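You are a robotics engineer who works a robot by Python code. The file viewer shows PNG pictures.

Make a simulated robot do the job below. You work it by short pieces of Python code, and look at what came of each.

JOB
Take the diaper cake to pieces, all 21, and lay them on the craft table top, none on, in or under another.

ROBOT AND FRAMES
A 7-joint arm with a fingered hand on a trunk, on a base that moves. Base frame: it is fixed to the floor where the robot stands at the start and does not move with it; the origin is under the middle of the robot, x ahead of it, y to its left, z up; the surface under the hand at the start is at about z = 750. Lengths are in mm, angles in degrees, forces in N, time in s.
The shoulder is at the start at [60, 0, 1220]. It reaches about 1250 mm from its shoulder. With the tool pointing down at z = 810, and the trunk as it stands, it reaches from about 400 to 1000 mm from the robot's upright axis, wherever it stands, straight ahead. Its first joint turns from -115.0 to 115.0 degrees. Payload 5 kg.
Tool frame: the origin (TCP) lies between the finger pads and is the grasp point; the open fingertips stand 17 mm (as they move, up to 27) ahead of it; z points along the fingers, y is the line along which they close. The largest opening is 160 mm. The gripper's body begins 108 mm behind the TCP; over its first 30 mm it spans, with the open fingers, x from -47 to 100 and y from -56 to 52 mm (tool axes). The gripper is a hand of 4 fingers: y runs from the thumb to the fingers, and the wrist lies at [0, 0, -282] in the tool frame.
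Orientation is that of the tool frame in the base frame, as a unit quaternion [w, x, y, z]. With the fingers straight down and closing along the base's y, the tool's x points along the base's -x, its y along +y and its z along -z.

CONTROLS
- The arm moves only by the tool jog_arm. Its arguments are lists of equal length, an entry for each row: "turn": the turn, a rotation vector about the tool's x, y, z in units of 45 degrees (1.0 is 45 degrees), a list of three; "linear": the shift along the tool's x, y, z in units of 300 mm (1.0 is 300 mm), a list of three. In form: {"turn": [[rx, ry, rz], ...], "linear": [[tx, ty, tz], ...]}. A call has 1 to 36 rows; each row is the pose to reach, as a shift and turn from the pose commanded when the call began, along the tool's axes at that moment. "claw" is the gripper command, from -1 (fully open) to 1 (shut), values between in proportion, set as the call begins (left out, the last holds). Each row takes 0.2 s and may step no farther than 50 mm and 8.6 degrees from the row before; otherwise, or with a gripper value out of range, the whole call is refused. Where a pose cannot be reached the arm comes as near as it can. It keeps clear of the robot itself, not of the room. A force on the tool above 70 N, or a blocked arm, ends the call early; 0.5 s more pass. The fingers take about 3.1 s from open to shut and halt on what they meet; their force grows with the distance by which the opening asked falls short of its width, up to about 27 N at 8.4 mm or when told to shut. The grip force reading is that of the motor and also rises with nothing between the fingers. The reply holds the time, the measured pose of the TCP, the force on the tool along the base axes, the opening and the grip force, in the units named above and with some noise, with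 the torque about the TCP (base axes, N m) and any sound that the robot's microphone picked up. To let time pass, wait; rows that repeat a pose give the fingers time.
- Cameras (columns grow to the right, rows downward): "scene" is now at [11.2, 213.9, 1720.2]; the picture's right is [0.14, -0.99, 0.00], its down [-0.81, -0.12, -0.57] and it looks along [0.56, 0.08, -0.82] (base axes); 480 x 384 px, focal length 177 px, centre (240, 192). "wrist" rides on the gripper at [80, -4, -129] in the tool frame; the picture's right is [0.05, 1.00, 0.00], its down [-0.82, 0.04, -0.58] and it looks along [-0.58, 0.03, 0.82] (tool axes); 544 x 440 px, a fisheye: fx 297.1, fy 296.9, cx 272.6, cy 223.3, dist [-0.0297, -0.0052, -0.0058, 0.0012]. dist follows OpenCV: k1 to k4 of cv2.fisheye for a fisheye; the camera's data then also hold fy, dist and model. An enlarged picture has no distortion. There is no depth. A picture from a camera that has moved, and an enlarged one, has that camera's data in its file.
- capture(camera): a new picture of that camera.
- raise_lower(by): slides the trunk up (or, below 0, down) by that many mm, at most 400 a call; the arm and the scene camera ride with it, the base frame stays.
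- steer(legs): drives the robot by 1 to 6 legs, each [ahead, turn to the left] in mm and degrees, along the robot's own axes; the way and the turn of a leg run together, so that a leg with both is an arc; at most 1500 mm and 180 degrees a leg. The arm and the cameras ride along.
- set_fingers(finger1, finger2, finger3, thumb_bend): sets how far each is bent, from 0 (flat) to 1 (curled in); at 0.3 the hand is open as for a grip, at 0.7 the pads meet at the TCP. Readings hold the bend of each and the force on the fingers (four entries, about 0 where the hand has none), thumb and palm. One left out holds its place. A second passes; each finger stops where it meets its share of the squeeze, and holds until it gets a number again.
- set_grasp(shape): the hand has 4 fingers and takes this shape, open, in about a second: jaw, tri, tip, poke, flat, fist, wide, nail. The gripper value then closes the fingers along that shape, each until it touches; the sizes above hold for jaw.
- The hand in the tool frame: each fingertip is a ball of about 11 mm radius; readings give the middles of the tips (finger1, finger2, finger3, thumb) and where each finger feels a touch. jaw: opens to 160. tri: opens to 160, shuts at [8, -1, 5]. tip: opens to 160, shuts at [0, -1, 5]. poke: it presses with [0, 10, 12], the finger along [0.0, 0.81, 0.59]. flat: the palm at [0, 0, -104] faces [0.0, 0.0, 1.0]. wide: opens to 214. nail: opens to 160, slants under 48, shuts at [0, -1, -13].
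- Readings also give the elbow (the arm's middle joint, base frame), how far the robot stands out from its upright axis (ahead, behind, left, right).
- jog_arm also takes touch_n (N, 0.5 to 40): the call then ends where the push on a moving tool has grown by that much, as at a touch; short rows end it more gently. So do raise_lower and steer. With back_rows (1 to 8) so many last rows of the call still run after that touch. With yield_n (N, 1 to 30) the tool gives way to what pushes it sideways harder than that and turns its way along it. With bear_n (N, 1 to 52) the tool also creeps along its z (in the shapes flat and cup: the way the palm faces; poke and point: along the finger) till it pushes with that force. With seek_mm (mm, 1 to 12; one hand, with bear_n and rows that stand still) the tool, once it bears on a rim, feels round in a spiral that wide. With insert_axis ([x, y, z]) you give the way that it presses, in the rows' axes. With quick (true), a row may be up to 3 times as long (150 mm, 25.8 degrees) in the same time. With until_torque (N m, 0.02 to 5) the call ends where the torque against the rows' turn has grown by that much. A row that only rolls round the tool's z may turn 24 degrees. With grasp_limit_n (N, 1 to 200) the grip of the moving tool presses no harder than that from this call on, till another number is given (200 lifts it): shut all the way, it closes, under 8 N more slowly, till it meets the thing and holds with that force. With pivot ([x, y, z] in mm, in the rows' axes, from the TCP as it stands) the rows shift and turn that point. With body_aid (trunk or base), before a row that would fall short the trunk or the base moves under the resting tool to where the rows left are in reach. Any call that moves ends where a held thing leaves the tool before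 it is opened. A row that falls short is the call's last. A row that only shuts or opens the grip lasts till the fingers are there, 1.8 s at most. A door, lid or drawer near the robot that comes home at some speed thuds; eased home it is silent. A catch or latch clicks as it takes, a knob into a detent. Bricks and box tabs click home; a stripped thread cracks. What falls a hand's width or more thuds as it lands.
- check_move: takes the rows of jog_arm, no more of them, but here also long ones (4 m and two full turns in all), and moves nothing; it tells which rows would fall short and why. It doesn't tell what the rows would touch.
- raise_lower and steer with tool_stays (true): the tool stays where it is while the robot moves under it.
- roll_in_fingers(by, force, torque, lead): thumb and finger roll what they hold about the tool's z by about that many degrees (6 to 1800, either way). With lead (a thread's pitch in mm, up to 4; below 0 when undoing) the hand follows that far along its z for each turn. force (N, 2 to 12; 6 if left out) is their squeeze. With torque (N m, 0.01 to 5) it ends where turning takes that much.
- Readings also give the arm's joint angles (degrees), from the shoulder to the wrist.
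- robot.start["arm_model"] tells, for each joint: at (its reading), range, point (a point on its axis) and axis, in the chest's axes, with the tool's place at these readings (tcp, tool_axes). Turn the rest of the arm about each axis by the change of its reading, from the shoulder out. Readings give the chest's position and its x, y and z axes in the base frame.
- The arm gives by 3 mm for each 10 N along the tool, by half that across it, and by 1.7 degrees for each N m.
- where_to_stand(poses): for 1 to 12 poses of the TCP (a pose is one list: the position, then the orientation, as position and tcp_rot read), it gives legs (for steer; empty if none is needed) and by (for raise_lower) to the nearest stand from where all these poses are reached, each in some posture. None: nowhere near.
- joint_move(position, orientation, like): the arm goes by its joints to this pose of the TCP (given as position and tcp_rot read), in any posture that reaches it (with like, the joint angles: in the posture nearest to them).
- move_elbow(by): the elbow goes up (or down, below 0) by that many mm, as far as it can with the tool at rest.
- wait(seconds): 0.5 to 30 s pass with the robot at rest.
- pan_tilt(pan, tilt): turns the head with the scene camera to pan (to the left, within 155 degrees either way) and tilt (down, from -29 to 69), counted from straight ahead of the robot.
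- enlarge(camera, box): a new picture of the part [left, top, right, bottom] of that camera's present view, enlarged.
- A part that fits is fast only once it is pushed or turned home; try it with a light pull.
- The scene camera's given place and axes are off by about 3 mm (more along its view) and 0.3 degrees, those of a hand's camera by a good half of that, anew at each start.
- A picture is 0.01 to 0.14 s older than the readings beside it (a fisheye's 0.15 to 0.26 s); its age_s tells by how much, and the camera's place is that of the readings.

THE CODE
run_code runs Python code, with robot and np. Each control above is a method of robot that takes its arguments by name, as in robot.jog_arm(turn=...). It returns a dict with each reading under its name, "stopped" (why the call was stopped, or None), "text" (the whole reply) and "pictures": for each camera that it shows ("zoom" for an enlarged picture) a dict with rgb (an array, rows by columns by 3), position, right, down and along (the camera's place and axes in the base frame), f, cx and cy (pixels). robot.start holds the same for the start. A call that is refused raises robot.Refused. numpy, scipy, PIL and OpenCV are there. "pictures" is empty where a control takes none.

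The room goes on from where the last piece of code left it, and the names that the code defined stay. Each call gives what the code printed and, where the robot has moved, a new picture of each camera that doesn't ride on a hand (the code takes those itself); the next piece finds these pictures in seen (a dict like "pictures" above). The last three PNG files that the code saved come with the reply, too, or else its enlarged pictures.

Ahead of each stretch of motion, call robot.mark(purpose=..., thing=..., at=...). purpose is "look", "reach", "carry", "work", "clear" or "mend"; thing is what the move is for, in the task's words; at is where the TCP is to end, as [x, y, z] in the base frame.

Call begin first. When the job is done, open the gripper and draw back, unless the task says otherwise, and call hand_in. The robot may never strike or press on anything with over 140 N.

Request:
begin()

```text
The code runs in /workdir/runs/start0.
clock: 0.0
position: [405.0, 492.5, 1285.2]
tcp_rot: [0.0, 0.0, 1.0, 0.0]
force: [-0.9, -0.3, -0.4]
moment: [0.0, 0.0, 0.03]
opening: 159.7
grip_force: 0.0
shape: jaw
bend: [0.3, 0.3, 0.3, 0.3]
finger forces: [0.1, 0.0, 0.1, 0.0, 0.0, 0.1]
fingertips: [[30.3, 89.2, 7.3], [-0.9, 89.9, 7.0], [-30.0, 91.0, 7.3], [-0.1, -92.8, 3.2]]
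joint angles: [-25.5, 15.8, 35.9, 98.1, -9.8, 69.2, -26.2]
elbow: [200.5, 94.3, 1690.1]
trunk travel left (down, up): [-575.0, 415.0]
robot x, y, heading: [4.6, 2.8, 0.0]
stands out: [465.0, 310.0, 596.0, 350.0]
chest position: [-0.5, 0.4, 1218.5]
chest axes: [[1.0, 0.0, 0.0], [0.0, 1.0, -0.0002], [0.0, 0.0002, 1.0]]
head pan, tilt: [8.2, 55.2]
at 0 s; pictures: scene
```

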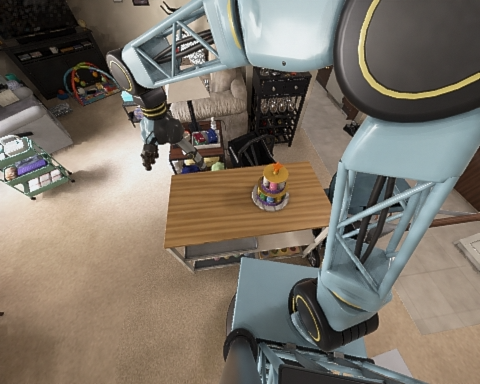

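```python
import json
from PIL import Image
print({k:v for k,v in robot.start.items() if k not in('pictures',)})
r=robot.enlarge(camera='scene',box=[240,155,305,220])
z=r['pictures']['zoom']; print({k:v for k,v in z.items() if k!='rgb'}, z['rgb'].shape)
Image.fromarray(z['rgb']).save('z1.png')
r=robot.enlarge(camera='scene',box=[155,140,345,290])
z2=r['pictures']['zoom']; Image.fromarray(z2['rgb']).save('z2.png')
print({k:v for k,v in z2.items() if k!='rgb'}, z2['rgb'].shape)
r=robot.capture(camera='wrist')
w=r['pictures']['wrist']; Image.fromarray(w['rgb']).save('w.png')
print({k:v for k,v in w.items() if k!='rgb'})
```

```text
{'stopped': None, 'text': 'clock: 0.0\nposition: [405.0, 492.5, 1285.2]\ntcp_rot: [0.0, 0.0, 1.0, 0.0]\nforce: [-0.9, -0.3, -0.4]\nmoment: [0.0, 0.0, 0.03]\nopening: 159.7\ngrip_force: 0.0\nshape: jaw\nbend: [0.3, 0.3, 0.3, 0.3]\nfinger forces: [0.1, 0.0, 0.1, 0.0, 0.0, 0.1]\nfingertips: [[30.3, 89.2, 7.3], [-0.9, 89.9, 7.0], [-30.0, 91.0, 7.3], [-0.1, -92.8, 3.2]]\njoint angles: [-25.5, 15.8, 35.9, 98.1, -9.8, 69.2, -26.2]\nelbow: [200.5, 94.3, 1690.1]\ntrunk travel left (down, up): [-575.0, 415.0]\nrobot x, y, heading: [4.6, 2.8, 0.0]\nstands out: [465.0, 310.0, 596.0, 350.0]\nchest position: [-0.5, 0.4, 1218.5]\nchest axes: [[1.0, 0.0, 0.0], [0.0, 1.0, -0.0002], [0.0, 0.0002, 1.0]]\nhead pan, tilt: [8.2, 55.2]', 'clock': 0.0, 'position': [405.0, 492.5, 1285.2], 'tcp_rot': [0.0, 0.0, 1.0, 0.0], 'force': [-0.9, -0.3, -0.4], 'moment': [0.0, 0.0, 0.03], 'opening': 159.7, 'grip_force': 0.0, 'shape': 'jaw', 'bend': [0.3, 0.3, 0.3, 0.3], 'finger forces': [0.1, 0.0, 0.1, 0.0, 0.0, 0.1], 'fingertips': [[30.3, 89.2, 7.3], [-0.9, 89.9, 7.0], [-30.0, 91.0, 7.3], [-0.1, -92.8, 3.2]], 'joint angles': [-25.5, 15.8, 35.9, 98.1, -9.8, 69.2, -26.2], 'elbow': [200.5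, 94.3, 1690.1], 'trunk travel left (down, up)': [-575.0, 415.0], 'robot x, y, heading': [4.6, 2.8, 0.0], 'stands out': [465.0, 310.0, 596.0, 350.0], 'chest position': [-0.5, 0.4, 1218.5], 'chest axes': [[1.0, 0.0, 0.0], [0.0, 1.0, -0.0002], [0.0, 0.0002, 1.0]], 'head pan, tilt': [8.2, 55.2], 'arm_model': {'at': [-25.49, 15.82, 35.87, 98.13, -9.8, 69.23, -26.2], 'range': [[-112.0, 112.0], [-18.0, 155.0], [-147.0, 147.0], [2.0, 147.0], [-164.0, 164.0], [-115.0, 115.0], [-172.0, 172.0]], 'point': [[60.0, -0.3, -99.9], [59.9, -0.3, 0.1], [96.8, 17.3, 144.2], [202.3, 95.5, 470.8], [276.4, 229.6, 458.4], [405.6, 492.5, 347.3], [405.6, 492.6, 277.3]], 'axis': [[0.0, 0.0002, -1.0], [-0.4303, 0.9027, 0.0002], [0.2461, 0.1171, 0.9621], [-0.8576, 0.4889, 0.1598], [0.4123, 0.8392, -0.3545], [-0.8974, 0.4412, 0.0007], [-0.0005, 0.0004, -1.0]], 'slides': [False, False, False, False, False, False, False], 'tcp': [405.4, 492.6, 65.6], 'tool_axes': [[-1.0, -0.0004, 0.0005], [-0.0004, 1.0, 0.0004], [-0.0005, 0.0004, -1.0]]}}
{'position': array([  11.2,  213.9, 1720.2]), 'right': array([ 1.434e-01, -9.897e-01,  2.000e-04]), 'down': array([-0.8128, -0.1179, -0.5704]), 'along': array([ 0.5646,  0.0816, -0.8213]), 'f': 1045.3, 'cx': 48.0, 'cy': 218.6, 'age_s': 0.051} (384, 480, 3)
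{'position': array([  11.2,  213.9, 1720.2]), 'right': array([ 1.434e-01, -9.897e-01,  2.000e-04]), 'down': array([-0.8128, -0.1179, -0.5704]), 'along': array([ 0.5646,  0.0816, -0.8213]), 'f': 447.0, 'cx': 214.7, 'cy': 133.9, 'age_s': 0.051} (384, 480, 3)
{'position': array([ 325.8,  489.7, 1413.2]), 'right': array([-5.170e-02,  9.986e-01,  2.000e-04]), 'down': array([0.8154, 0.0421, 0.5774]), 'along': array([ 0.5766,  0.03  , -0.8164]), 'f': 297.1, 'cx': 272.6, 'cy': 223.3, 'fy': 296.9, 'dist': array([-0.0297, -0.0052, -0.0058,  0.0012]), 'model': 'fisheye', 'age_s': 0.24}
at 0 s; pictures: z1.png, z2.png, w.png
```

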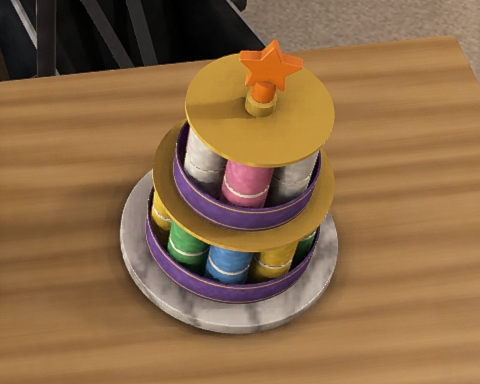

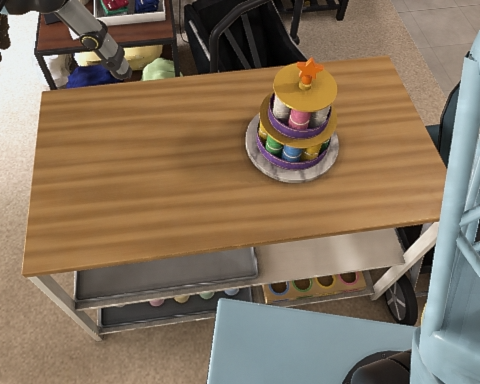

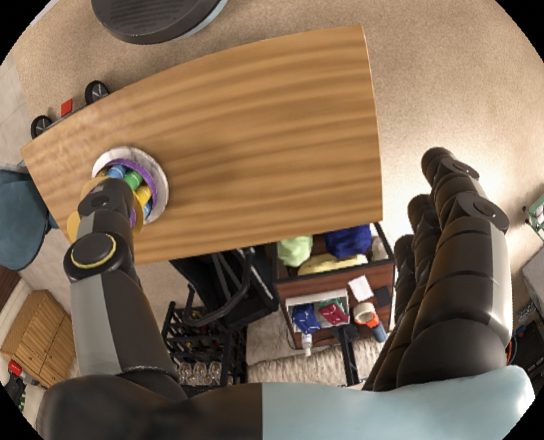

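```python
def zoom(cam,box,name,scale=2):
    r=robot.enlarge(camera=cam,box=box)
    z=r['pictures']['zoom']
    im=Image.fromarray(z['rgb']); im=im.resize((im.width*scale,im.height*scale),Image.LANCZOS); im.save(name)
    print(name,{k:v for k,v in z.items() if k!='rgb'}, z['rgb'].shape)
    z=dict(z); z['s']=scale
    return z
za=zoom('scene',[247,157,297,197],'za.png')
zb=zoom('scene',[245,177,295,217],'zb.png')
zc=zoom('wrist',[60,135,180,250],'zc.png')
```

```text
za.png {'position': array([  11.2,  213.9, 1720.2]), 'right': array([ 1.434e-01, -9.897e-01,  2.000e-04]), 'down': array([-0.8128, -0.1179, -0.5704]), 'along': array([ 0.5646,  0.0816, -0.8213]), 'f': 1698.6, 'cx': -67.2, 'cy': 336.0, 'age_s': 0.051} (384, 480, 3)
zb.png {'position': array([  11.2,  213.9, 1720.2]), 'right': array([ 1.434e-01, -9.897e-01,  2.000e-04]), 'down': array([-0.8128, -0.1179, -0.5704]), 'along': array([ 0.5646,  0.0816, -0.8213]), 'f': 1698.6, 'cx': -48.0, 'cy': 144.0, 'age_s': 0.051} (384, 480, 3)
zc.png {'position': array([ 325.8,  489.7, 1413.2]), 'right': array([-5.170e-02,  9.986e-01,  2.000e-04]), 'down': array([0.8154, 0.0421, 0.5774]), 'along': array([ 0.5766,  0.03  , -0.8164]), 'f': 888.9, 'cx': 832.2, 'cy': 394.5, 'age_s': 0.24} (544, 544, 3)
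at 0 s; pictures: za.png, zb.png, zc.png
```

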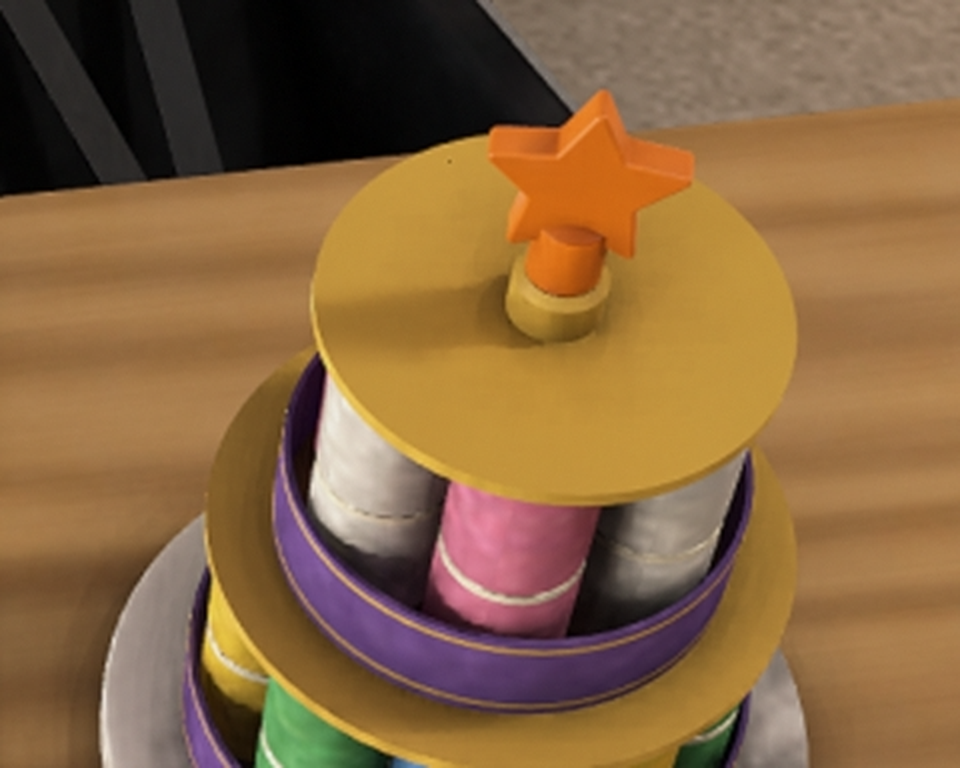

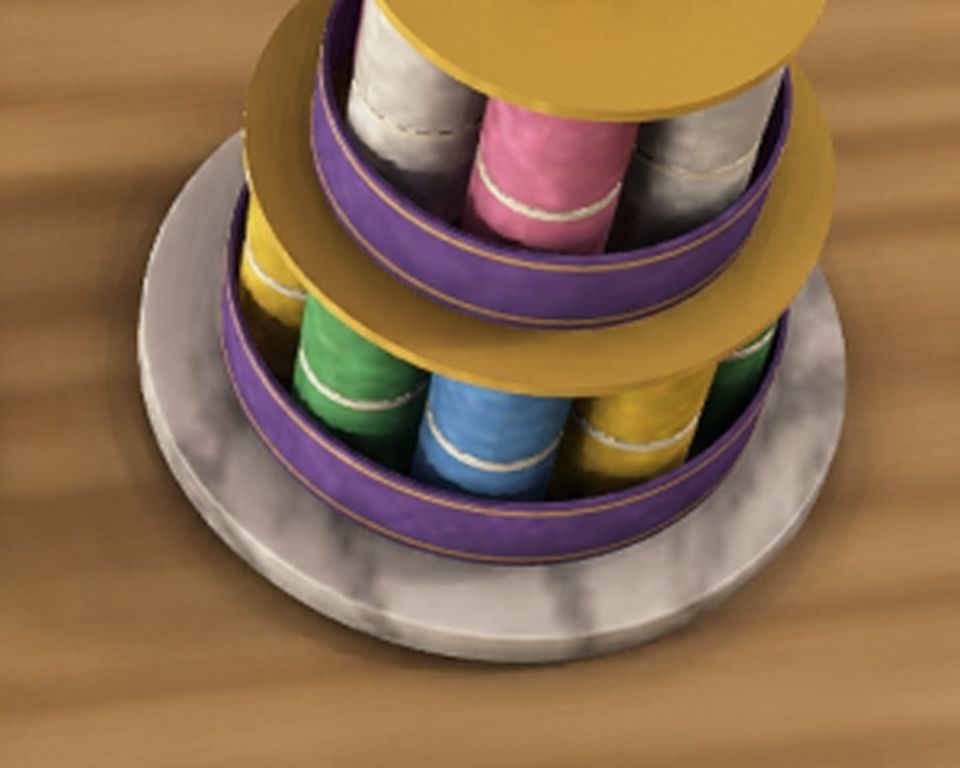

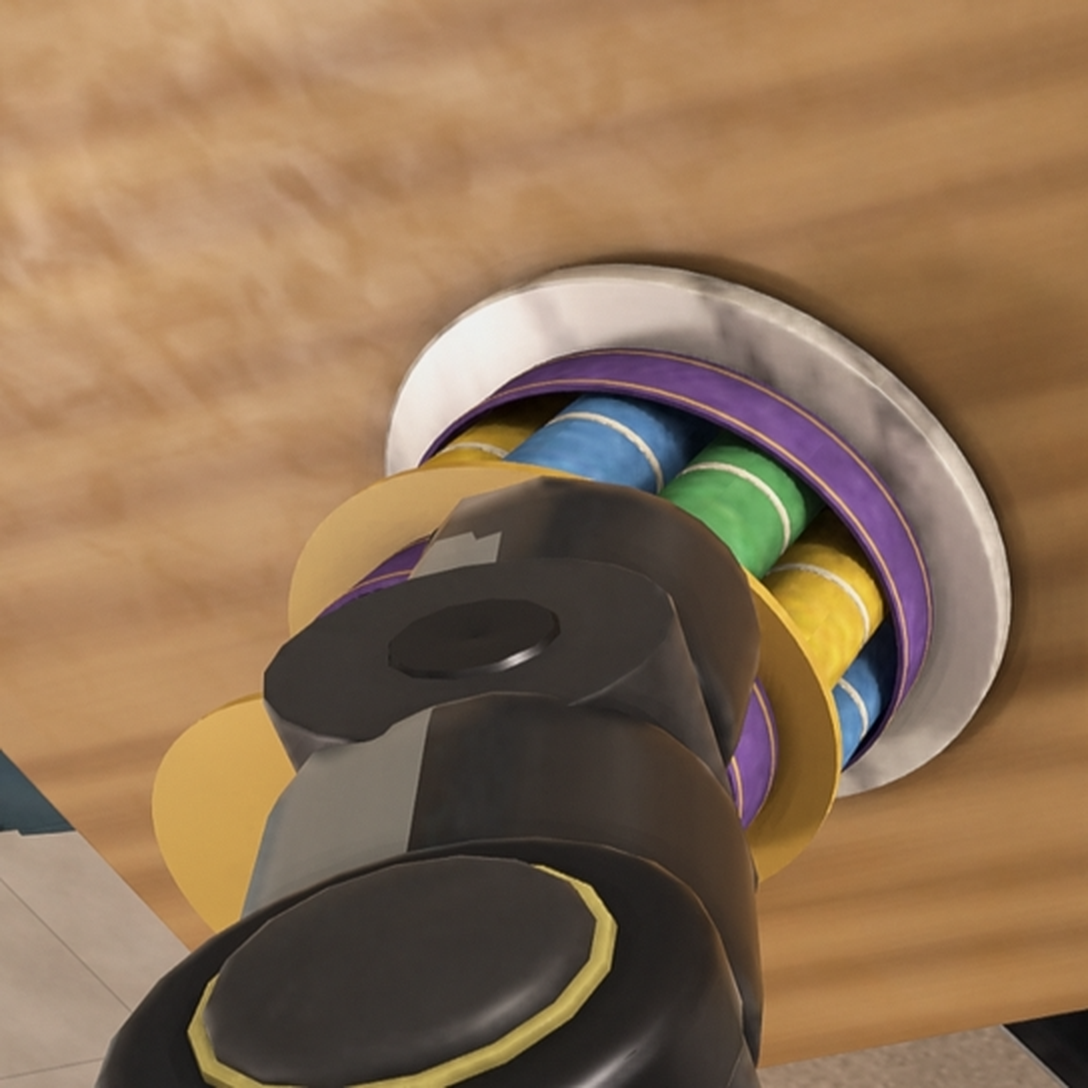

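```python
import cv2
from scipy.spatial.transform import Rotation as Rot, Slerp
from scipy.optimize import least_squares
np.set_printoptions(precision=1,suppress=True)
def ray(c,u,v):
    s=c.get('s',1); u=(u+0.5)/s-0.5; v=(v+0.5)/s-0.5
    if c.get('model')=='fisheye':
        K=np.array([[c['f'],0,c['cx']],[0,c['fy'],c['cy']],[0,0,1]])
        xd=(u-c['cx'])/c['f']; yd=(v-c['cy'])/c['fy']; td=np.hypot(xd,yd); t=td; k=c['dist']
        for _ in range(30): t=td/(1+k[0]*t**2+k[1]*t**4+k[2]*t**6+k[3]*t**8)
        d=np.array([xd/max(td,1e-9)*np.sin(t),yd/max(td,1e-9)*np.sin(t),np.cos(t)])
    else:
        d=np.array([(u-c['cx'])/c['f'],(v-c['cy'])/c['f'],1])
    D=d[0]*np.array(c['right'])+d[1]*np.array(c['down'])+d[2]*np.array(c['along'])
    return np.array(c['position'],float),D/np.linalg.norm(D)
def proj(c,P):
    P=np.atleast_2d(P)-np.array(c['position'])
    x=P@np.array(c['right']);y=P@np.array(c['down']);zz=P@np.array(c['along'])
    if c.get('model')=='fisheye':
        rr=np.hypot(x,y); t=np.arctan2(rr,zz);k=c['dist']
        td=t*(1+k[0]*t**2+k[1]*t**4+k[2]*t**6+k[3]*t**8)
        u=c['cx']+c['f']*td*x/np.maximum(rr,1e-9); v=c['cy']+c['fy']*td*y/np.maximum(rr,1e-9)
    else:
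        u=c['cx']+c['f']*x/zz; v=c['cy']+c['f']*y/zz
    s=c.get('s',1)
    return np.stack([(u+0.5)*s-0.5,(v+0.5)*s-0.5],1)
def onz(c,u,v,z):
    o,d=ray(c,u,v); return o+d*(z-o[2])/d[2]
def tri(*obs):
    A=np.zeros((3,3));b=np.zeros(3);rs=[ray(*o) for o in obs]
    for o,d in rs:
        M=np.eye(3)-np.outer(d,d);A+=M;b+=M@o
    p=np.linalg.solve(A,b)
    return p,[round(float(np.linalg.norm(np.cross(p-o,d))),1) for o,d in rs]
def circ(x,y,z,r,n=360):
    a=np.linspace(0,2*np.pi,n,endpoint=False); return np.stack([x+r*np.cos(a),y+r*np.sin(a),z+0*a],1)
zt1=zoom('scene',[155,222,205,262],'t1.png')
zt2=zoom('scene',[155,160,205,200],'t2.png')
zw1=zoom('wrist',[335,5,395,55],'t3.png',1)
zw2=zoom('wrist',[350,195,410,245],'t4.png',1)
a=Image.new('RGB',(1088,1000))
a.paste(Image.open('t1.png').resize((480,384)),(0,0));a.paste(Image.open('t2.png').resize((480,384)),(544,0))
a.paste(Image.open('t3.png'),(0,400));a.paste(Image.open('t4.png'),(544,400));a.save('m.png')
```

```text
t1.png {'position': array([  11.2,  213.9, 1720.2]), 'right': array([ 0.1, -1. ,  0. ]), 'down': array([-0.8, -0.1, -0.6]), 'along': array([ 0.6,  0.1, -0.8]), 'f': 1698.6, 'cx': 816.0, 'cy': -288.0, 'age_s': 0.051} (384, 480, 3)
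t2.png {'position': array([  11.2,  213.9, 1720.2]), 'right': array([ 0.1, -1. ,  0. ]), 'down': array([-0.8, -0.1, -0.6]), 'along': array([ 0.6,  0.1, -0.8]), 'f': 1698.6, 'cx': 816.0, 'cy': 307.2, 'age_s': 0.051} (384, 480, 3)
t3.png {'position': array([ 325.8,  489.7, 1413.2]), 'right': array([-0.1,  1. ,  0. ]), 'down': array([0.8, 0. , 0.6]), 'along': array([ 0.6,  0. , -0.8]), 'f': 1474.6, 'cx': -332.1, 'cy': 1513.9, 'age_s': 0.24} (544, 544, 3)
t4.png {'position': array([ 325.8,  489.7, 1413.2]), 'right': array([-0.1,  1. ,  0. ]), 'down': array([0.8, 0. , 0.6]), 'along': array([ 0.6,  0. , -0.8]), 'f': 2029.4, 'cx': -511.0, 'cy': 296.7, 'age_s': 0.24} (544, 544, 3)
at 0 s; pictures: t3.png, t4.png, m.png
```

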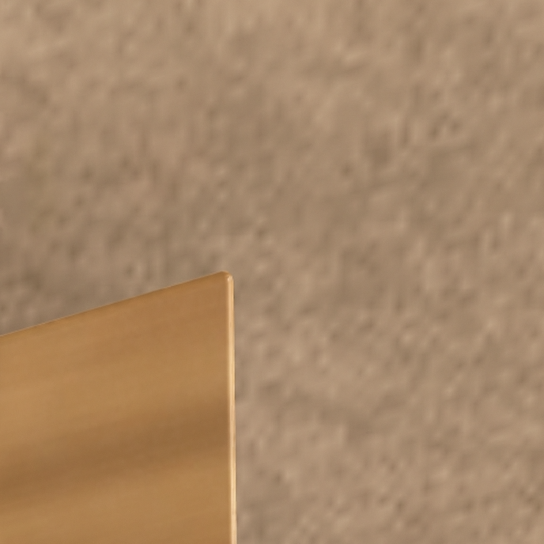

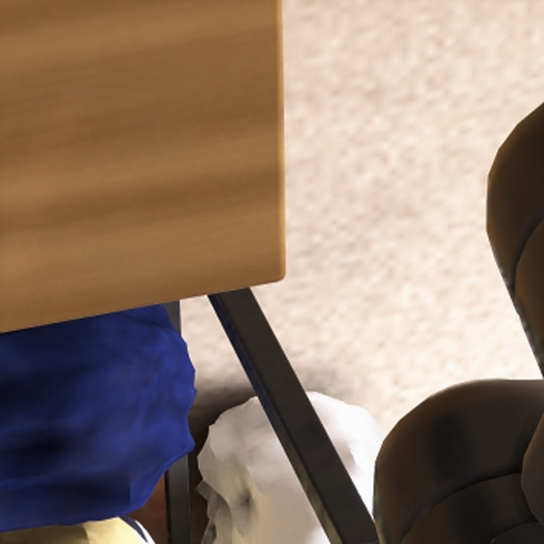

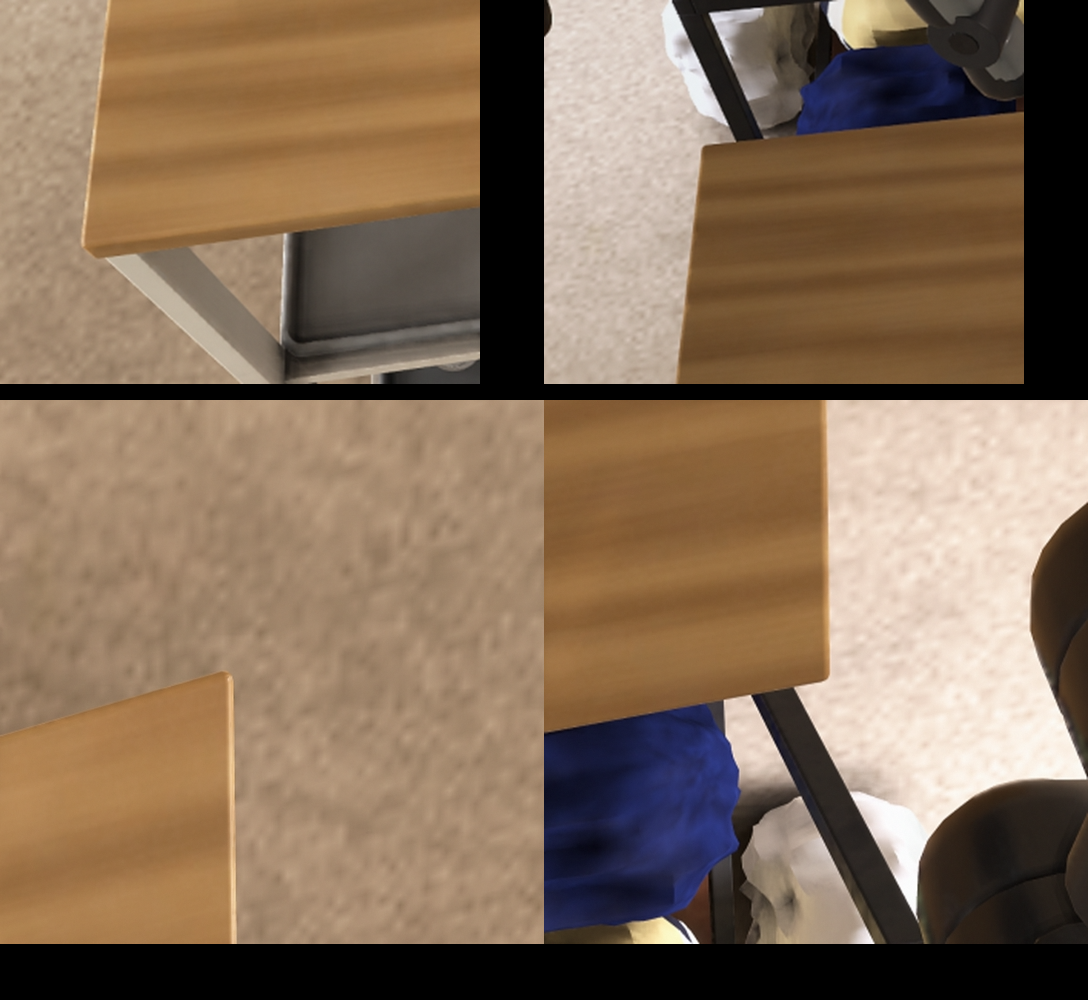

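```python
_ray=ray; _proj=proj
def ray(c,u,v):
    s=c.get('s',1)
    if c.get('model')=='fisheye': return _ray(c,u,v)
    return _ray(c,u+0.5*s,v+0.5*s)
def proj(c,P):
    s=c.get('s',1); p=_proj(c,P)
    return p if c.get('model')=='fisheye' else p-0.5*s
print(tri((zt1,82*2,246*2),(zw1,232,271)))
print(tri((zt2,(702-544)*2,146*2),(zw2,285,280)))
for zz in (750,):
    for uv in [(41,91),(22,272),(390,56),(447,190),(440,216)]: print(uv,onz(z2,*uv,zz))
def fitc(obs,x0,fix=None):
    # obs list of (cam,[(u,v)]) ; params x,y,z,r ; fix dict idx->val
    fix=fix or {}
    free=[i for i in range(4) if i not in fix]
    def full(p):
        q=np.zeros(4); q[free]=p
        for i in fix:q[i]=fix[i]
        return q
    def res(p):
        q=full(p);o=[]
        for c,pts in obs:
            for uv in pts:
                P=onz(c,*uv,q[2]); o.append(np.hypot(P[0]-q[0],P[1]-q[1])-q[3])
        return o
    s=least_squares(res,np.array(x0,float)[free]); return full(s.x),round(float(np.sqrt(np.mean(s.fun**2))),2)
# plate top rim
plate_s=[(138,335),(160,420),(240,532),(380,614),(520,638),(680,602),(800,505),(846,380),(822,270),(240,134),(165,225)]
plate_w=[(386,450),(400,395),(480,308),(640,278),(800,334),(940,460),(1000,620),(960,733),(850,795)]
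print('plate',fitc([(zb,plate_s),(zc,plate_w)],[620,50,770,130]))
mid_s=[(245,120),(270,230),(340,312),(450,370),(570,386),(700,360),(800,280),(834,180),(812,90),(260,50)]
mid_w=[(289,610),(310,535),(380,483),(480,465),(770,600),(830,710),(836,770),(810,835),(770,875)]
print('mid',fitc([(zb,mid_s),(zc,mid_w)],[620,50,870,100]))
top_s=[(312,290),(335,365),(400,438),(480,480),(580,495),(680,478),(760,425),(797,325),(770,240),(720,195),(450,143),(380,175),(330,235)]
top_w=[(152,810),(170,748),(215,709),(255,697),(170,870),(215,932)]
print('top',fitc([(za,top_s),(zc,top_w)],[620,50,970,80]))
```

```text
(array([257.5, 688.4, 718.9]), [2.3, 2.3])
(array([872.4, 911. , 594.8]), [1.8, 1.8])
(41, 91) [752.4 816.1 750. ]
(22, 272) [255.1 671.3 750. ]
(390, 56) [1034.2 -171.8  750. ]
(447, 190) [ 593.7 -273.4  750. ]
(440, 216) [ 520.9 -246.9  750. ]
plate (array([697. , 105.9, 746.2, 121.8]), 3.5)
mid (array([693.6, 107.8, 857.7,  94.4]), 2.84)
top (array([ 566.6,  127.3, 1097.1,   57.9]), 7.9)
at 0 s; pictures: none, as the robot has not moved
```

```python
def adj(c,rv,dp=np.zeros(3)):
    R=Rot.from_rotvec(np.radians(rv)).as_matrix(); d=dict(c)
    for k in('right','down','along'): d[k]=R@np.array(c[k])
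    d['position']=np.array(c['position'])+dp
    return d
def res(p):
    x,y=p[:2]; o=[]
    A=lambda c:adj(c,p[8:11]); B=lambda c:adj(c,p[11:14])
    for (zz,r),obs in zip(p[2:8].reshape(3,2),[[(A(zb),plate_s),(B(zc),plate_w)],[(A(zb),mid_s),(B(zc),mid_w)],[(A(za),top_s),(B(zc),top_w)]]):
        for c,pts in obs:
            for uv in pts:
                P=onz(c,*uv,zz); o.append((np.hypot(P[0]-x,P[1]-y)-r)/1.0)
    o+=list(p[8:11]/0.3)+list(p[11:14]/0.2)
    return o
s=least_squares(res,[690,105,765,122,860,95,960,75]+[0]*6); print(np.round(s.x,2),np.std(s.fun)); print(s.fun)
print(w['right'],zc['right'],repr(za['right']))
np.set_printoptions(precision=3,suppress=True);print(za['right'],za['down'],za['along'],zc['right'],zc['down'],zc['along']);np.set_printoptions(precision=1,suppress=True)
for zz in (1000,1020,1040):
    print(onz(za,490,160,zz),onz(za,692,185,zz),onz(za,604,95,zz+20))
```

```text
[685.6 114.8 768.3 118.5 873.3  92.2 978.3  69.4   0.2  -0.4   0.3  -0.1
   0.2  -0.1] 0.7234161410589091
[ 1.3  0.6  0.9  0.5 -0.  -1.8 -1.5  0.7  0.9 -1.5 -0.9  0.2 -0.4 -0.6
  1.  -0.2 -1.   0.6  0.9  0.4 -0.4  0.2  0.6  0.5 -0.7 -0.8 -0.8 -0.
 -0.   0.7  0.4  0.6 -0.3  0.   1.1 -0.1 -0.1 -0.9  0.1  0.2 -0.7 -0.1
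  0.7  0.2  0.  -0.2  0.2  1.7  0.1 -0.7 -0.6 -1.2  0.  -0.3  0.2  0.1
 -0.1  0.3  0.5 -1.3  0.9 -0.3  1.3 -0.5]
[-0.1  1.   0. ] [-0.1  1.   0. ] array([ 0.1, -1. ,  0. ])
[ 0.143 -0.99   0.   ] [-0.813 -0.118 -0.57 ] [ 0.565  0.082 -0.821] [-0.052  0.999  0.   ] [0.815 0.042 0.577] [ 0.577  0.03  -0.816]
[ 709.8  132.9 1000. ] [ 708.4   75.2 1000. ] [ 720.4  104.1 1020. ]
[ 690.4  135.2 1020. ] [ 689.    79.1 1020. ] [ 700.1  107.2 1040. ]
[ 671.   137.4 1040. ] [ 669.6   82.9 1040. ] [ 679.8  110.3 1060. ]
at 0 s; pictures: none, as the robot has not moved
```

```python
ST={'r':robot.start}
def q2R(q): return Rot.from_quat([q[1],q[2],q[3],q[0]])
def R2q(R):
    q=R.as_quat(); return [float(q[3]),float(q[0]),float(q[1]),float(q[2])]
def cur():
    r=ST['r']; return np.array(r['position'],float),q2R(r['tcp_rot'])
R0=q2R([0,0,1,0])
def ori(yaw=0,tilt=0,roll=0):
    # yaw about base z; tilt>0: fingers point towards +x (before yaw); roll about x before
    return Rot.from_euler('z',yaw,degrees=True)*Rot.from_euler('y',-tilt,degrees=True)*Rot.from_euler('x',roll,degrees=True)*R0
def show(r,full=False):
    keys=['clock','stopped','position','force','opening','grip_force','finger forces']+(['fingertips','bend','joint angles','elbow','tcp_rot','moment'] if full else [])
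    print(' | '.join(f"{k}: {r.get(k)}" for k in keys))
    known=set(robot.start.keys())
    ex={k:v for k,v in r.items() if k not in known}
    if ex: print('   extra',ex)
def upd(r,full=False,quiet=False):
    if 'position' in r: ST['r']=r
    if not quiet: show(r,full)
    return r
def plan(wps,step=45,ang=7.5,blend=40,start=None,acc=14,end_step=None):
    # wps: list of (p,R); rounded corners, eased ends
    p0,Ra=start or cur()
    P=[p0]+[np.array(w[0],float) for w in wps]; Rs=[Ra]+[w[1] for w in wps]
    n=len(P)
    L=[np.linalg.norm(P[i+1]-P[i]) for i in range(n-1)]
    sl=Slerp(np.arange(n),Rot.concatenate(Rs))
    def lin(t):
        i=min(int(t),n-2); return P[i]+(t-i)*(P[i+1]-P[i])
    bl=blend if hasattr(blend,'__len__') else [blend]*n
    T=np.linspace(0,n-1,400*(n-1)+1); X=np.array([lin(t) for t in T])
    for i in range(1,n-1):
        b=bl[i-1]
        if b<=0 or L[i-1]<1 or L[i]<1: continue
        a=min(b/L[i-1],0.5 if i>1 else 0.95); c=min(b/L[i],0.5 if i<n-2 else 0.95)
        m=(T>=i-a)&(T<=i+c); u=np.where(T[m]<i,0.5*(T[m]-(i-a))/a,0.5+0.5*(T[m]-i)/c)[:,None]
        X[m]=(1-u)**2*lin(i-a)+2*u*(1-u)*P[i]+u**2*lin(i+c)
    RR=sl(T)
    dl=np.linalg.norm(np.diff(X,axis=0),axis=1); da=np.degrees((RR[:-1].inv()*RR[1:]).magnitude())
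    ds=np.maximum(dl,da*step/ang)+1e-9; S=np.r_[0,np.cumsum(ds)]
    e=end_step or acc*0.35
    sm=(S[1:]+S[:-1])/2
    v=np.minimum(step,np.minimum(np.sqrt((acc*0.5)**2+2*acc*sm),np.sqrt(e**2+2*acc*(S[-1]-sm))))
    tt=np.r_[0,np.cumsum(ds/v)]; N=max(1,int(np.ceil(tt[-1])))
    tk=np.linspace(0,tt[-1],N+1)[1:]; Tk=np.clip(np.interp(tk,tt,T),0,n-1)
    Xk=np.stack([np.interp(tk,tt,X[:,j]) for j in range(3)],1)
    return [(x,r) for x,r in zip(Xk,sl(Tk))]
def rows(ps,base=None):
    p0,Ra=base or cur()
    return dict(turn=[(np.degrees((Ra.inv()*R).as_rotvec())/45).tolist() for p,R in ps],linear=[(Ra.inv().apply(p-p0)/300).tolist() for p,R in ps])
def go(wps,claw=None,step=45,ang=7.5,blend=40,hold=0,acc=14,full=False,quiet=False,end_step=None,**kw):
    ps=plan(wps,step,ang,blend,acc=acc,end_step=end_step); ps+= [ps[-1]]*hold
    assert len(ps)<=36,len(ps)
    if claw is not None: kw['claw']=float(claw)
    return upd(robot.jog_arm(**rows(ps),**kw),full,quiet)
def chk(wps,**k):
    ps=plan(wps,**k); 
    if len(ps)>36: ps=[ps[int(i)] for i in np.linspace(0,len(ps)-1,36)]
    r=robot.check_move(**rows(ps)); print(len(ps),r['text']); return r
def cap(cam,name,scale=2):
    c=dict(robot.capture(camera=cam)['pictures'][cam]); im=Image.fromarray(c['rgb']); im.resize((im.width*scale,im.height*scale),Image.LANCZOS).save(name); c['s']=scale; return c
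def zoom(cam,box,name,scale=2):
    z=dict(robot.enlarge(camera=cam,box=[float(b) for b in box])['pictures']['zoom'])
    im=Image.fromarray(z['rgb']); im.resize((im.width*scale,im.height*scale),Image.LANCZOS).save(name); z['s']=scale
    return z
def mark(purpose,thing,at): robot.mark(purpose=purpose,thing=thing,at=[round(float(a),1) for a in at])
star=np.array([686,110,1016.])
Rg=ori(0,40); pre=star-Rg.apply([0,0,100])
mark('reach','star topper of the diaper cake',pre)
upd(robot.set_grasp(shape='tip'),True)
chk([(pre,Rg)]); chk([(pre,Rg),(star,Rg)])
```

```text
clock: 0.9 | stopped: None | position: [405.0, 492.6, 1285.1] | force: [0.2, 0.6, 0.2] | opening: 159.7 | grip_force: 0.1 | finger forces: [0.1, 0.0, 0.0, 0.0, 0.0, 0.0] | fingertips: [[29.9, 124.2, -14.1], [-0.9, 89.9, 7.0], [-30.5, 123.7, -14.4], [-0.6, -92.7, 4.4]] | bend: [0.02, 0.3, 0.02, 0.25] | joint angles: [-25.5, 15.8, 35.9, 98.1, -9.8, 69.2, -26.2] | elbow: [200.5, 94.3, 1690.1] | tcp_rot: [0.0, 0.0, 1.0, 0.0] | moment: [0.0, -0.02, -0.02]
14 every row is in reach
fingertips at the last pose, as now bent (base frame): [[590.0, 234.0, 1084.0], [627.0, 200.0, 1087.0], [636.0, 234.0, 1123.0], [625.0, 17.0, 1090.0]]
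16 every row is in reach
fingertips at the last pose, as now bent (base frame): [[654.0, 235.0, 1008.0], [691.0, 201.0, 1011.0], [700.0, 235.0, 1046.0], [689.0, 18.0, 1013.0]]
at 1 s; pictures: scene
```

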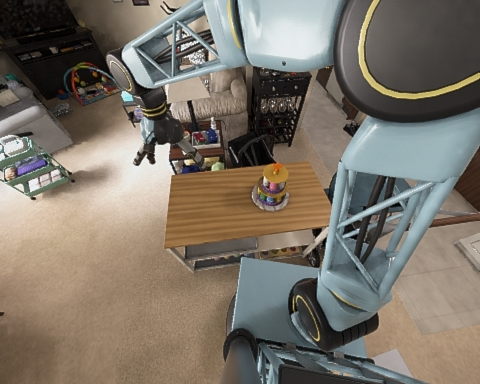

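```python
def cl(o): return float(np.clip(1-o/80,-1,1))
Rg=ori(0,52); pre=star+np.array([-65,0,65.])
mark('reach','star topper of the diaper cake',pre)
c=chk([(pre,Rg)])
go([(pre,Rg)],claw=cl(95),hold=1,full=True)
w1=cap('wrist','w.png')
s1=zoom('scene',[240,155,305,220],'s.png')
```

```text
14 every row is in reach
fingertips at the last pose, as now bent (base frame): [[592.0, 234.0, 1066.0], [627.0, 200.0, 1077.0], [629.0, 234.0, 1113.0], [625.0, 17.0, 1079.0]]
clock: 4.8 | stopped: None | position: [622.4, 109.1, 1079.3] | force: [-0.6, 0.6, -0.8] | opening: 94.9 | grip_force: 0.1 | finger forces: [0.0, 0.0, 0.0, 0.0, 0.0, 0.0] | fingertips: [[30.4, 124.4, -15.0], [-0.2, 58.2, 5.7], [-30.3, 125.5, -15.1], [0.0, -61.7, 4.4]] | bend: [0.01, 0.46, 0.01, 0.47] | joint angles: [-2.8, 17.9, 16.0, 146.7, -152.1, 38.9, 75.0] | elbow: [251.4, 22.1, 1681.1] | tcp_rot: [0.438, 0.0, 0.899, 0.0] | moment: [0.04, 0.04, -0.02]
   extra {"joints allow a turn about the tool's z of": [180.0, -260.0]}
at 5 s; pictures: scene, w.png, s.png
```

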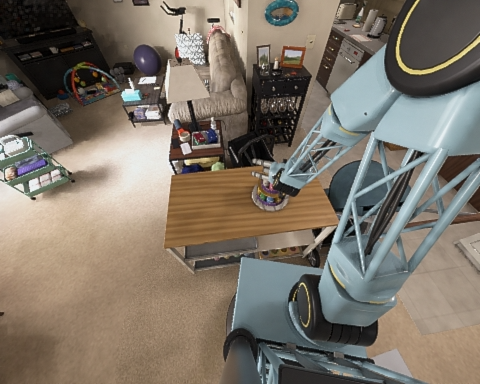

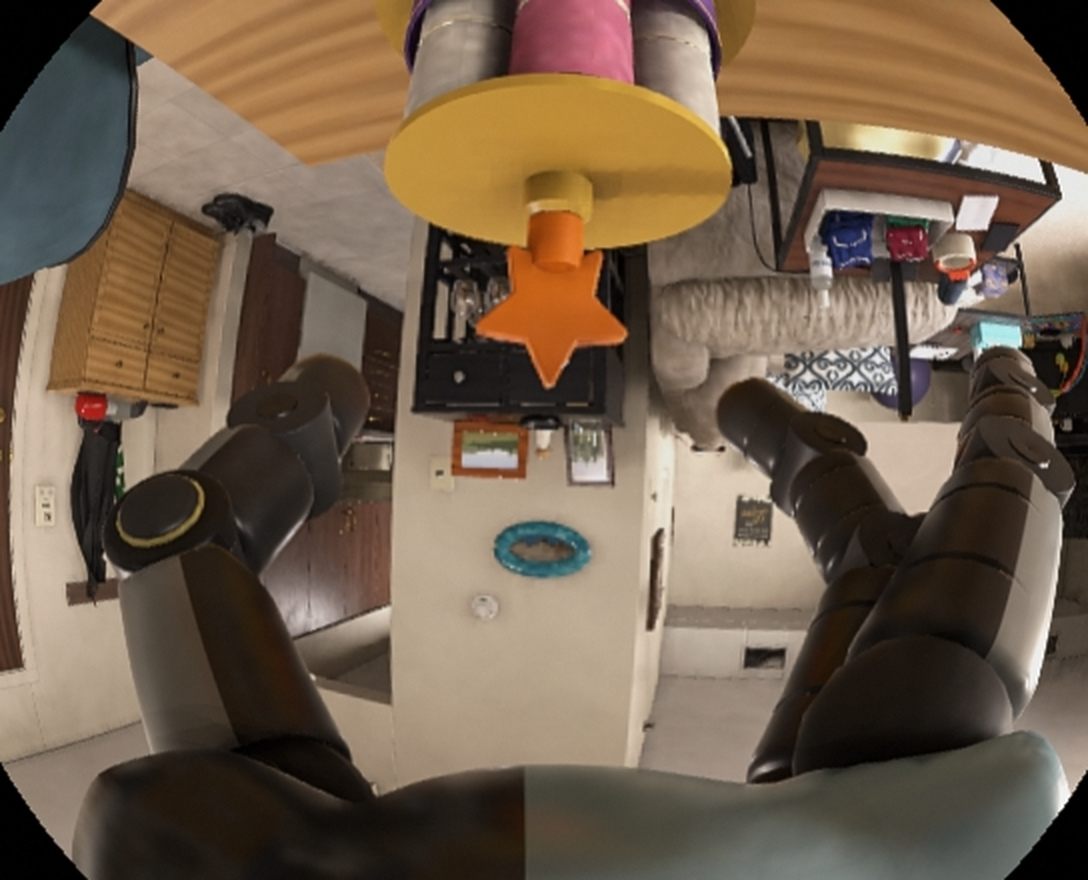

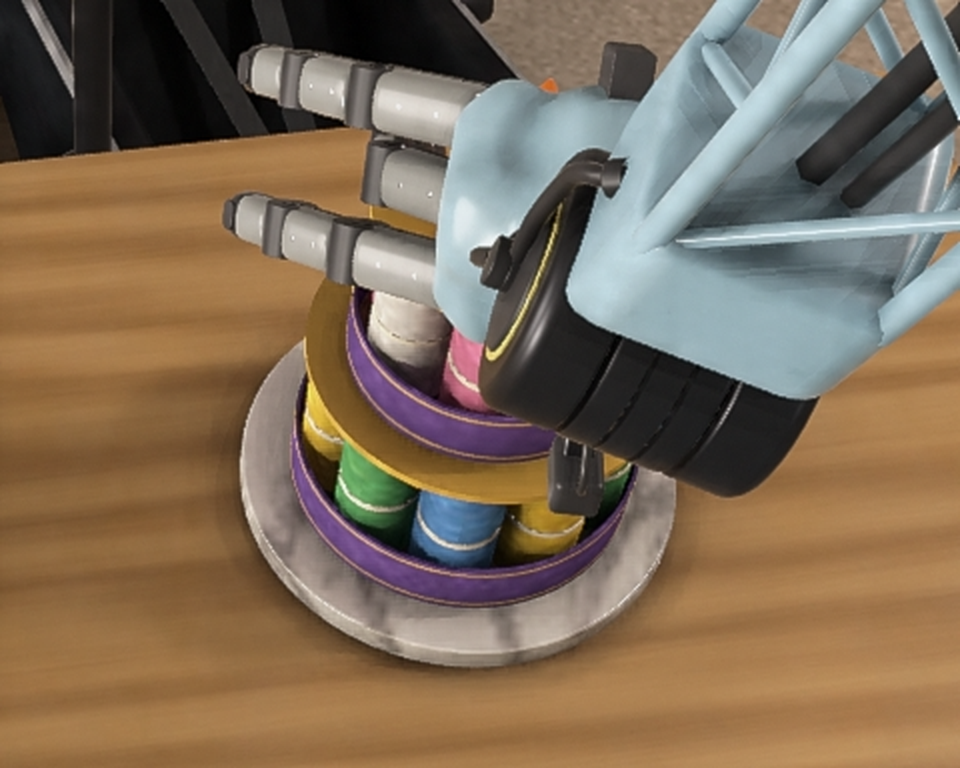

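```python
w1z=zoom('wrist',[225,75,330,200],'w1z.png')
w1y=zoom('wrist',[180,0,380,130],'w1y.png')
```

```text
at 5 s; pictures: w1z.png, w1y.png
```

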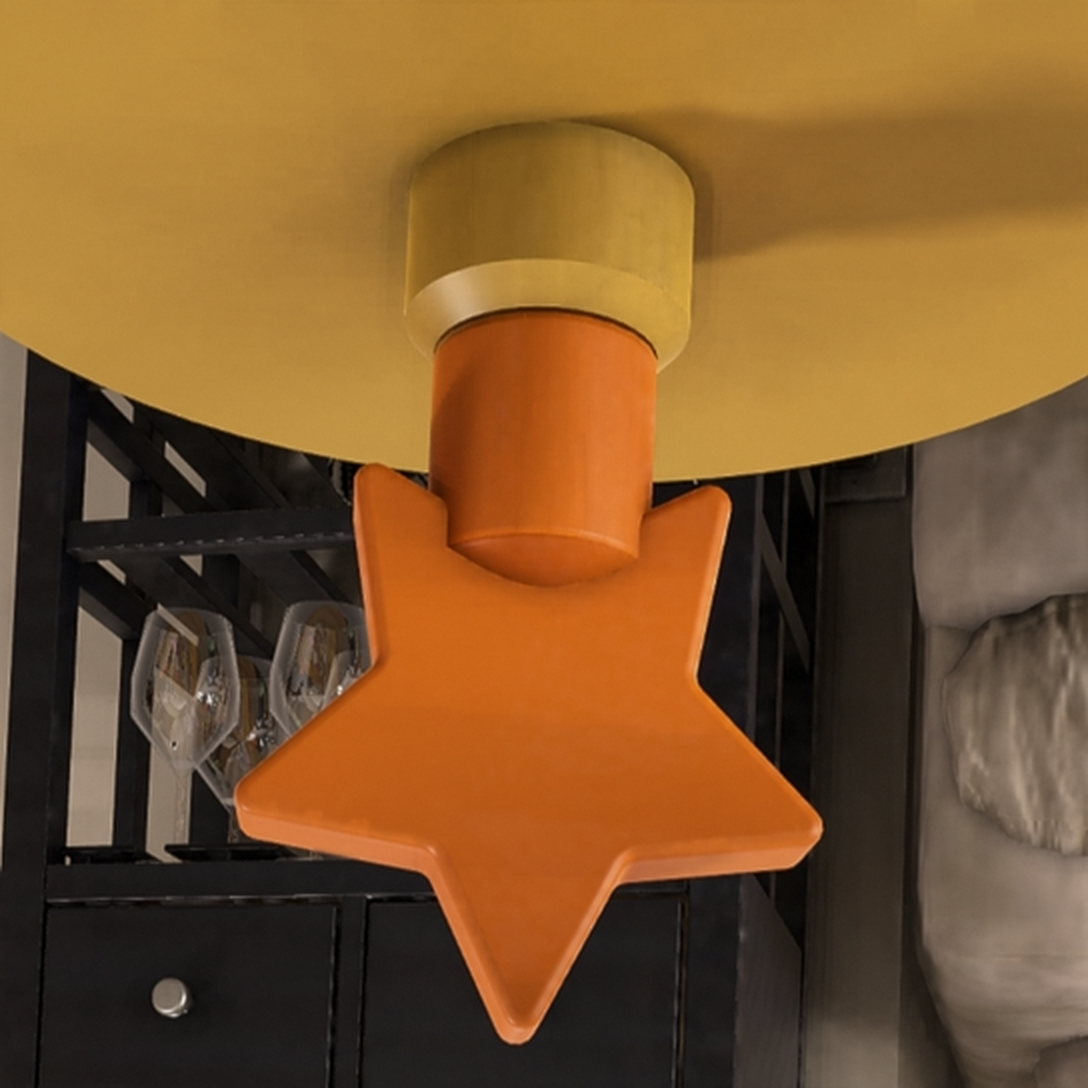

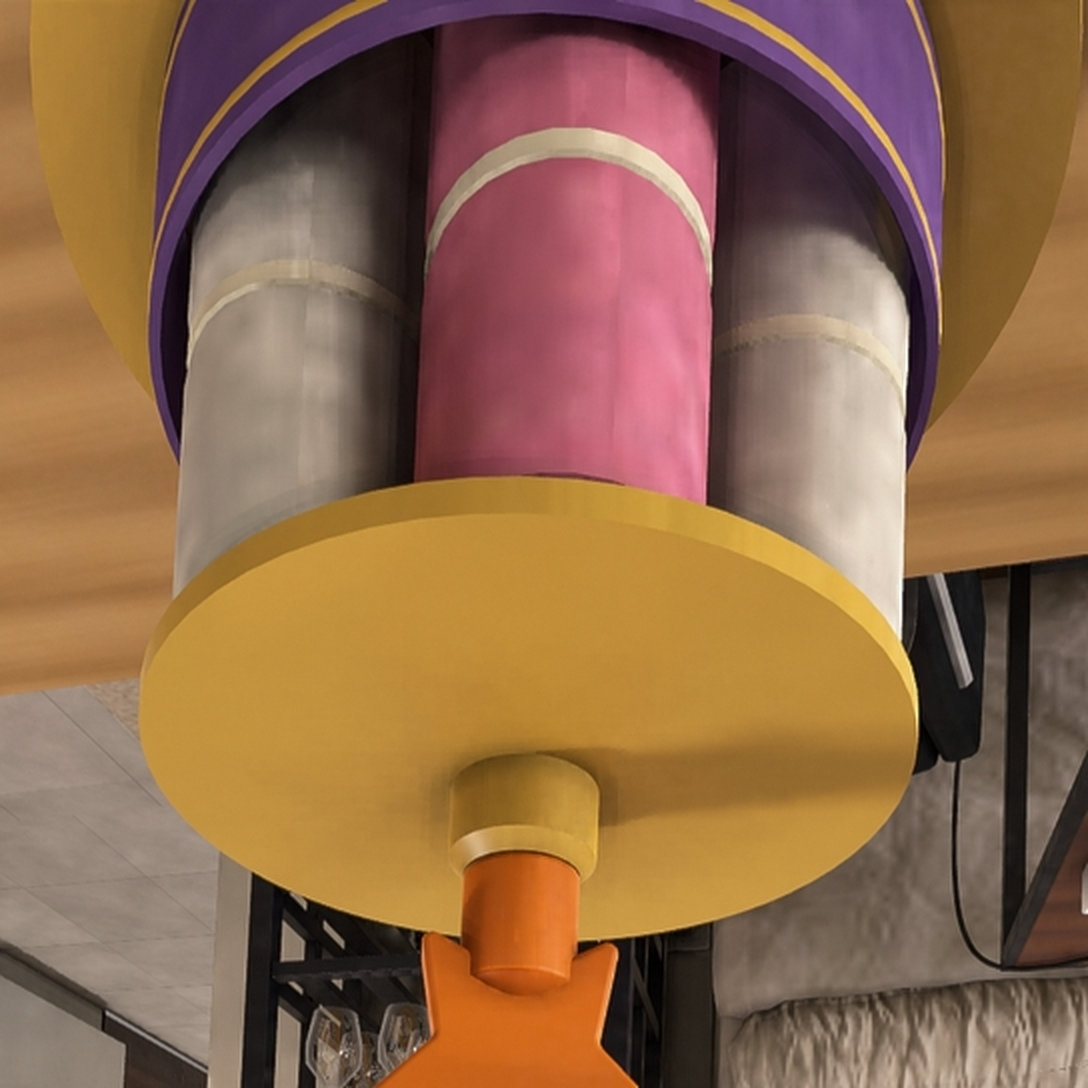

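```python
pairs={'top':((604,97),(516,1030)),'L(+y)':((490,160),(818,828)),'R(-y)':((692,185),(238,797)),'legL':((510,241),(722,490)),'legR':((632,254),(365,468)),'notchL':((522,192),(692,680)),'notchR':((638,211),(382,660)),'upL':((560,153),(622,850)),'upR':((627,162),(436,846))}
for k,(a,b) in pairs.items(): print(k,tri((za,*a),(w1z,*b)))
top_w1=[(140,725),(160,650),(230,580),(340,534),(520,513),(700,535),(840,605),(905,680),(917,735),(880,830),(780,895),(640,935),(420,929),(280,888),(180,815)]
print(fitc([(za,top_s),(w1y,top_w1)],[686,110,975,70]))
print(fitc([(za,top_s),(w1y,top_w1),(zc,top_w)],[686,110,975,70]))
for zz in (965,970,975,980): print(fitc([(w1y,top_w1)],[686,110,975,70],{2:zz}))
print(w1z['position'])
```

```text
top (array([ 676.,  111., 1063.]), [0.2, 0.2])
L(+y) (array([ 666.4,  137.2, 1045.3]), [0.8, 0.8])
R(-y) (array([ 663.6,   85.2, 1046.2]), [1.1, 1.1])
legL (array([ 664.2,  127.4, 1016.7]), [0.7, 0.7])
legR (array([ 663.2,   95.3, 1017.3]), [0.6, 0.6])
notchL (array([ 668.6,  126.3, 1032. ]), [1.1, 1.1])
notchR (array([ 663.7,   97.1, 1033.8]), [1.0, 1.0])
upL (array([ 668.8,  119.7, 1047.8]), [0.0, 0.0])
upR (array([ 666.8,  102.7, 1048.8]), [0.7, 0.7])
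(array([669.4, 111.3, 988.4,  65.8]), 2.61)
(array([678. , 112.4, 983.1,  66.7]), 4.17)
(array([714.8, 112.9, 965. ,  78.1]), 0.43)
(array([705.4, 112.5, 970. ,  75.1]), 0.41)
(array([696.1, 112.2, 975. ,  72.1]), 0.4)
(array([686.8, 111.9, 980. ,  69.1]), 0.38)
[ 472.8  104.2 1094.6]
at 5 s; pictures: none, as the robot has not moved
```

```python
def adjc(c,e):
    # e: 3 rot (deg) and 3 pos (mm) in camera axes
    M=np.array([c['right'],c['down'],c['along']],float).T
    U,_,Vt=np.linalg.svd(M); M=U@Vt
    M2=M@Rot.from_rotvec(np.radians(e[:3])).as_matrix()
    d=dict(c); d['right'],d['down'],d['along']=M2.T; d['position']=np.array(c['position'])+M@np.array(e[3:6]); return d
for c in (zc,w,zw1,w1,w1z,w1y): print(c['right'].round(3).tolist(),c['along'].round(3).tolist(),c['f'],c['cx'],c['cy'])
mid_w1=[(31,20),(45,150),(85,275),(140,380),(1078,20),(1060,190),(1005,325),(940,415)]
names=list(pairs)
def circres(c,pts,x,y,zz,r):
    C=proj(c,circ(x,y,zz,r,240)); o=[]
    for uv in pts:
        d=np.linalg.norm(C-np.array(uv),axis=1); i=d.argmin(); t=C[(i+1)%240]-C[i-1]; t/=np.linalg.norm(t)
        e=np.array(uv)-C[i]; o.append(e[0]*t[1]-e[1]*t[0])
    return o
def res(p):
    es=p[0:6]; ew=p[6:12]; x,y=p[12:14]; o=list(es[:3]/0.25)+list(es[3:]/3)+list(ew[:3]/0.15)+list(ew[3:]/1.5)
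    S=lambda c:adjc(c,es); W0=lambda c:adjc(c,ew+np.r_[p[14:17],0,0,0]); W1=lambda c:adjc(c,ew+np.r_[p[17:20],0,0,0])
    o+=list(p[14:20]/0.08)
    cs=p[20:26].reshape(3,2); off=p[26:30]; o+=list(off/1.0)
    o+=[v/3 for v in circres(S(zb),plate_s,x+off[0],y+off[1],*cs[0])+circres(W0(zc),plate_w,x+off[0],y+off[1],*cs[0])]
    o+=[v/3 for v in circres(S(zb),mid_s,x+off[2],y+off[3],*cs[1])+circres(W0(zc),mid_w,x+off[2],y+off[3],*cs[1])+circres(W1(w1y),mid_w1,x+off[2],y+off[3],*cs[1])]
    o+=[v/3 for v in circres(S(za),top_s,x,y,*cs[2])+circres(W0(zc),top_w,x,y,*cs[2])+circres(W1(w1y),top_w1,x,y,*cs[2])]
    P=p[30:].reshape(-1,3); a_=S(za); b_=W1(w1z)
    for k,Q in zip(names,P):
        o+=list((proj(a_,Q)[0]-pairs[k][0])/6)+list((proj(b_,Q)[0]-pairs[k][1])/6)
    o+=[(P[1:,0].mean()-(x-4))/1.5]
    return np.array(o)
x0=np.r_[np.zeros(12),686,112,np.zeros(6),768,118,873,92,980,69,np.zeros(4),np.concatenate([tri((za,*a),(w1z,*b))[0] for a,b in pairs.values()])]
s=least_squares(res,x0,loss='soft_l1'); p=s.x
sd=np.sqrt(np.diag(np.linalg.inv(s.jac.T@s.jac)))
print(np.round(p[:20],2).tolist()); print(p[20:30], sd[12:14],sd[20:26]); print(dict(zip(names,p[30:].reshape(-1,3).round(1).tolist()))); print(np.std(s.fun))
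ES=p[:6].copy(); EW=p[6:12].copy()
```

```text
[-0.052, 0.999, 0.0] [0.577, 0.03, -0.816] 888.9 832.2 394.5
[-0.052, 0.999, 0.0] [0.577, 0.03, -0.816] 297.1 272.6 223.3
[-0.052, 0.999, 0.0] [0.577, 0.03, -0.816] 1474.6 -332.1 1513.9
[-0.034, 0.999, -0.04] [0.998, 0.032, -0.051] 297.1 272.6 223.3
[-0.034, 0.999, -0.04] [0.998, 0.032, -0.051] 1130.6 250.2 632.6
[-0.034, 0.999, -0.04] [0.998, 0.032, -0.051] 589.2 249.0 674.7
[0.41, -0.1, 0.05, -0.18, -1.64, -1.8, 0.08, -0.11, 0.02, -0.01, -0.54, -0.82, 688.25, 111.67, -0.01, -0.05, -0.01, 0.03, 0.01, 0.02]
[766.8 119.2 872.4  92.5 977.7  69.7   0.5   0.4   0.1   0.3] [1.9 1.6] [2.7 0.5 2.  0.4 1.6 0.4]
{'top': [691.3, 111.4, 1059.6], 'L(+y)': [682.6, 138.9, 1040.4], 'R(-y)': [680.7, 84.3, 1040.5], 'legL': [683.8, 128.8, 1007.8], 'legR': [684.3, 94.6, 1007.3], 'notchL': [686.7, 127.0, 1025.4], 'notchR': [682.5, 97.0, 1026.4], 'upL': [685.5, 120.6, 1042.7], 'upR': [683.8, 102.8, 1043.6]}
0.5370914072063832
at 5 s; pictures: none, as the robot has not moved
```

```python
TIP=np.array([0,-1.5,5.])
def tcp_for(pt,R,tip=TIP): return np.array(pt,float)-R.apply(tip)
Rg=ori(-1,52); g=tcp_for([688,112,1022],Rg)
mark('reach','star topper',g)
go([(g,Rg)],claw=cl(72),step=25,acc=8,hold=1,full=True)
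w2=cap('wrist','w.png')
w2z=zoom('wrist',[190,115,360,285],'w2z.png')
```

```text
clock: 6.7 | stopped: None | position: [685.6, 115.4, 1025.7] | force: [-0.2, 0.6, -1.0] | opening: 70.8 | grip_force: 0.2 | finger forces: [0.0, 0.0, 0.1, 0.0, 0.0, 0.0] | fingertips: [[30.1, 116.2, -6.8], [-0.4, 45.8, 6.1], [-30.4, 115.9, -6.9], [0.7, -47.5, 4.3]] | bend: [0.08, 0.52, 0.08, 0.52] | joint angles: [-2.8, 29.2, 15.2, 138.6, -152.6, 42.4, 73.9] | elbow: [338.9, 23.2, 1639.8] | tcp_rot: [0.437, 0.009, 0.9, -0.005] | moment: [-0.01, -0.04, -0.01]
   extra {"joints allow a turn about the tool's z of": [180.0, -260.0]}
at 7 s; pictures: scene, w.png, w2z.png
```

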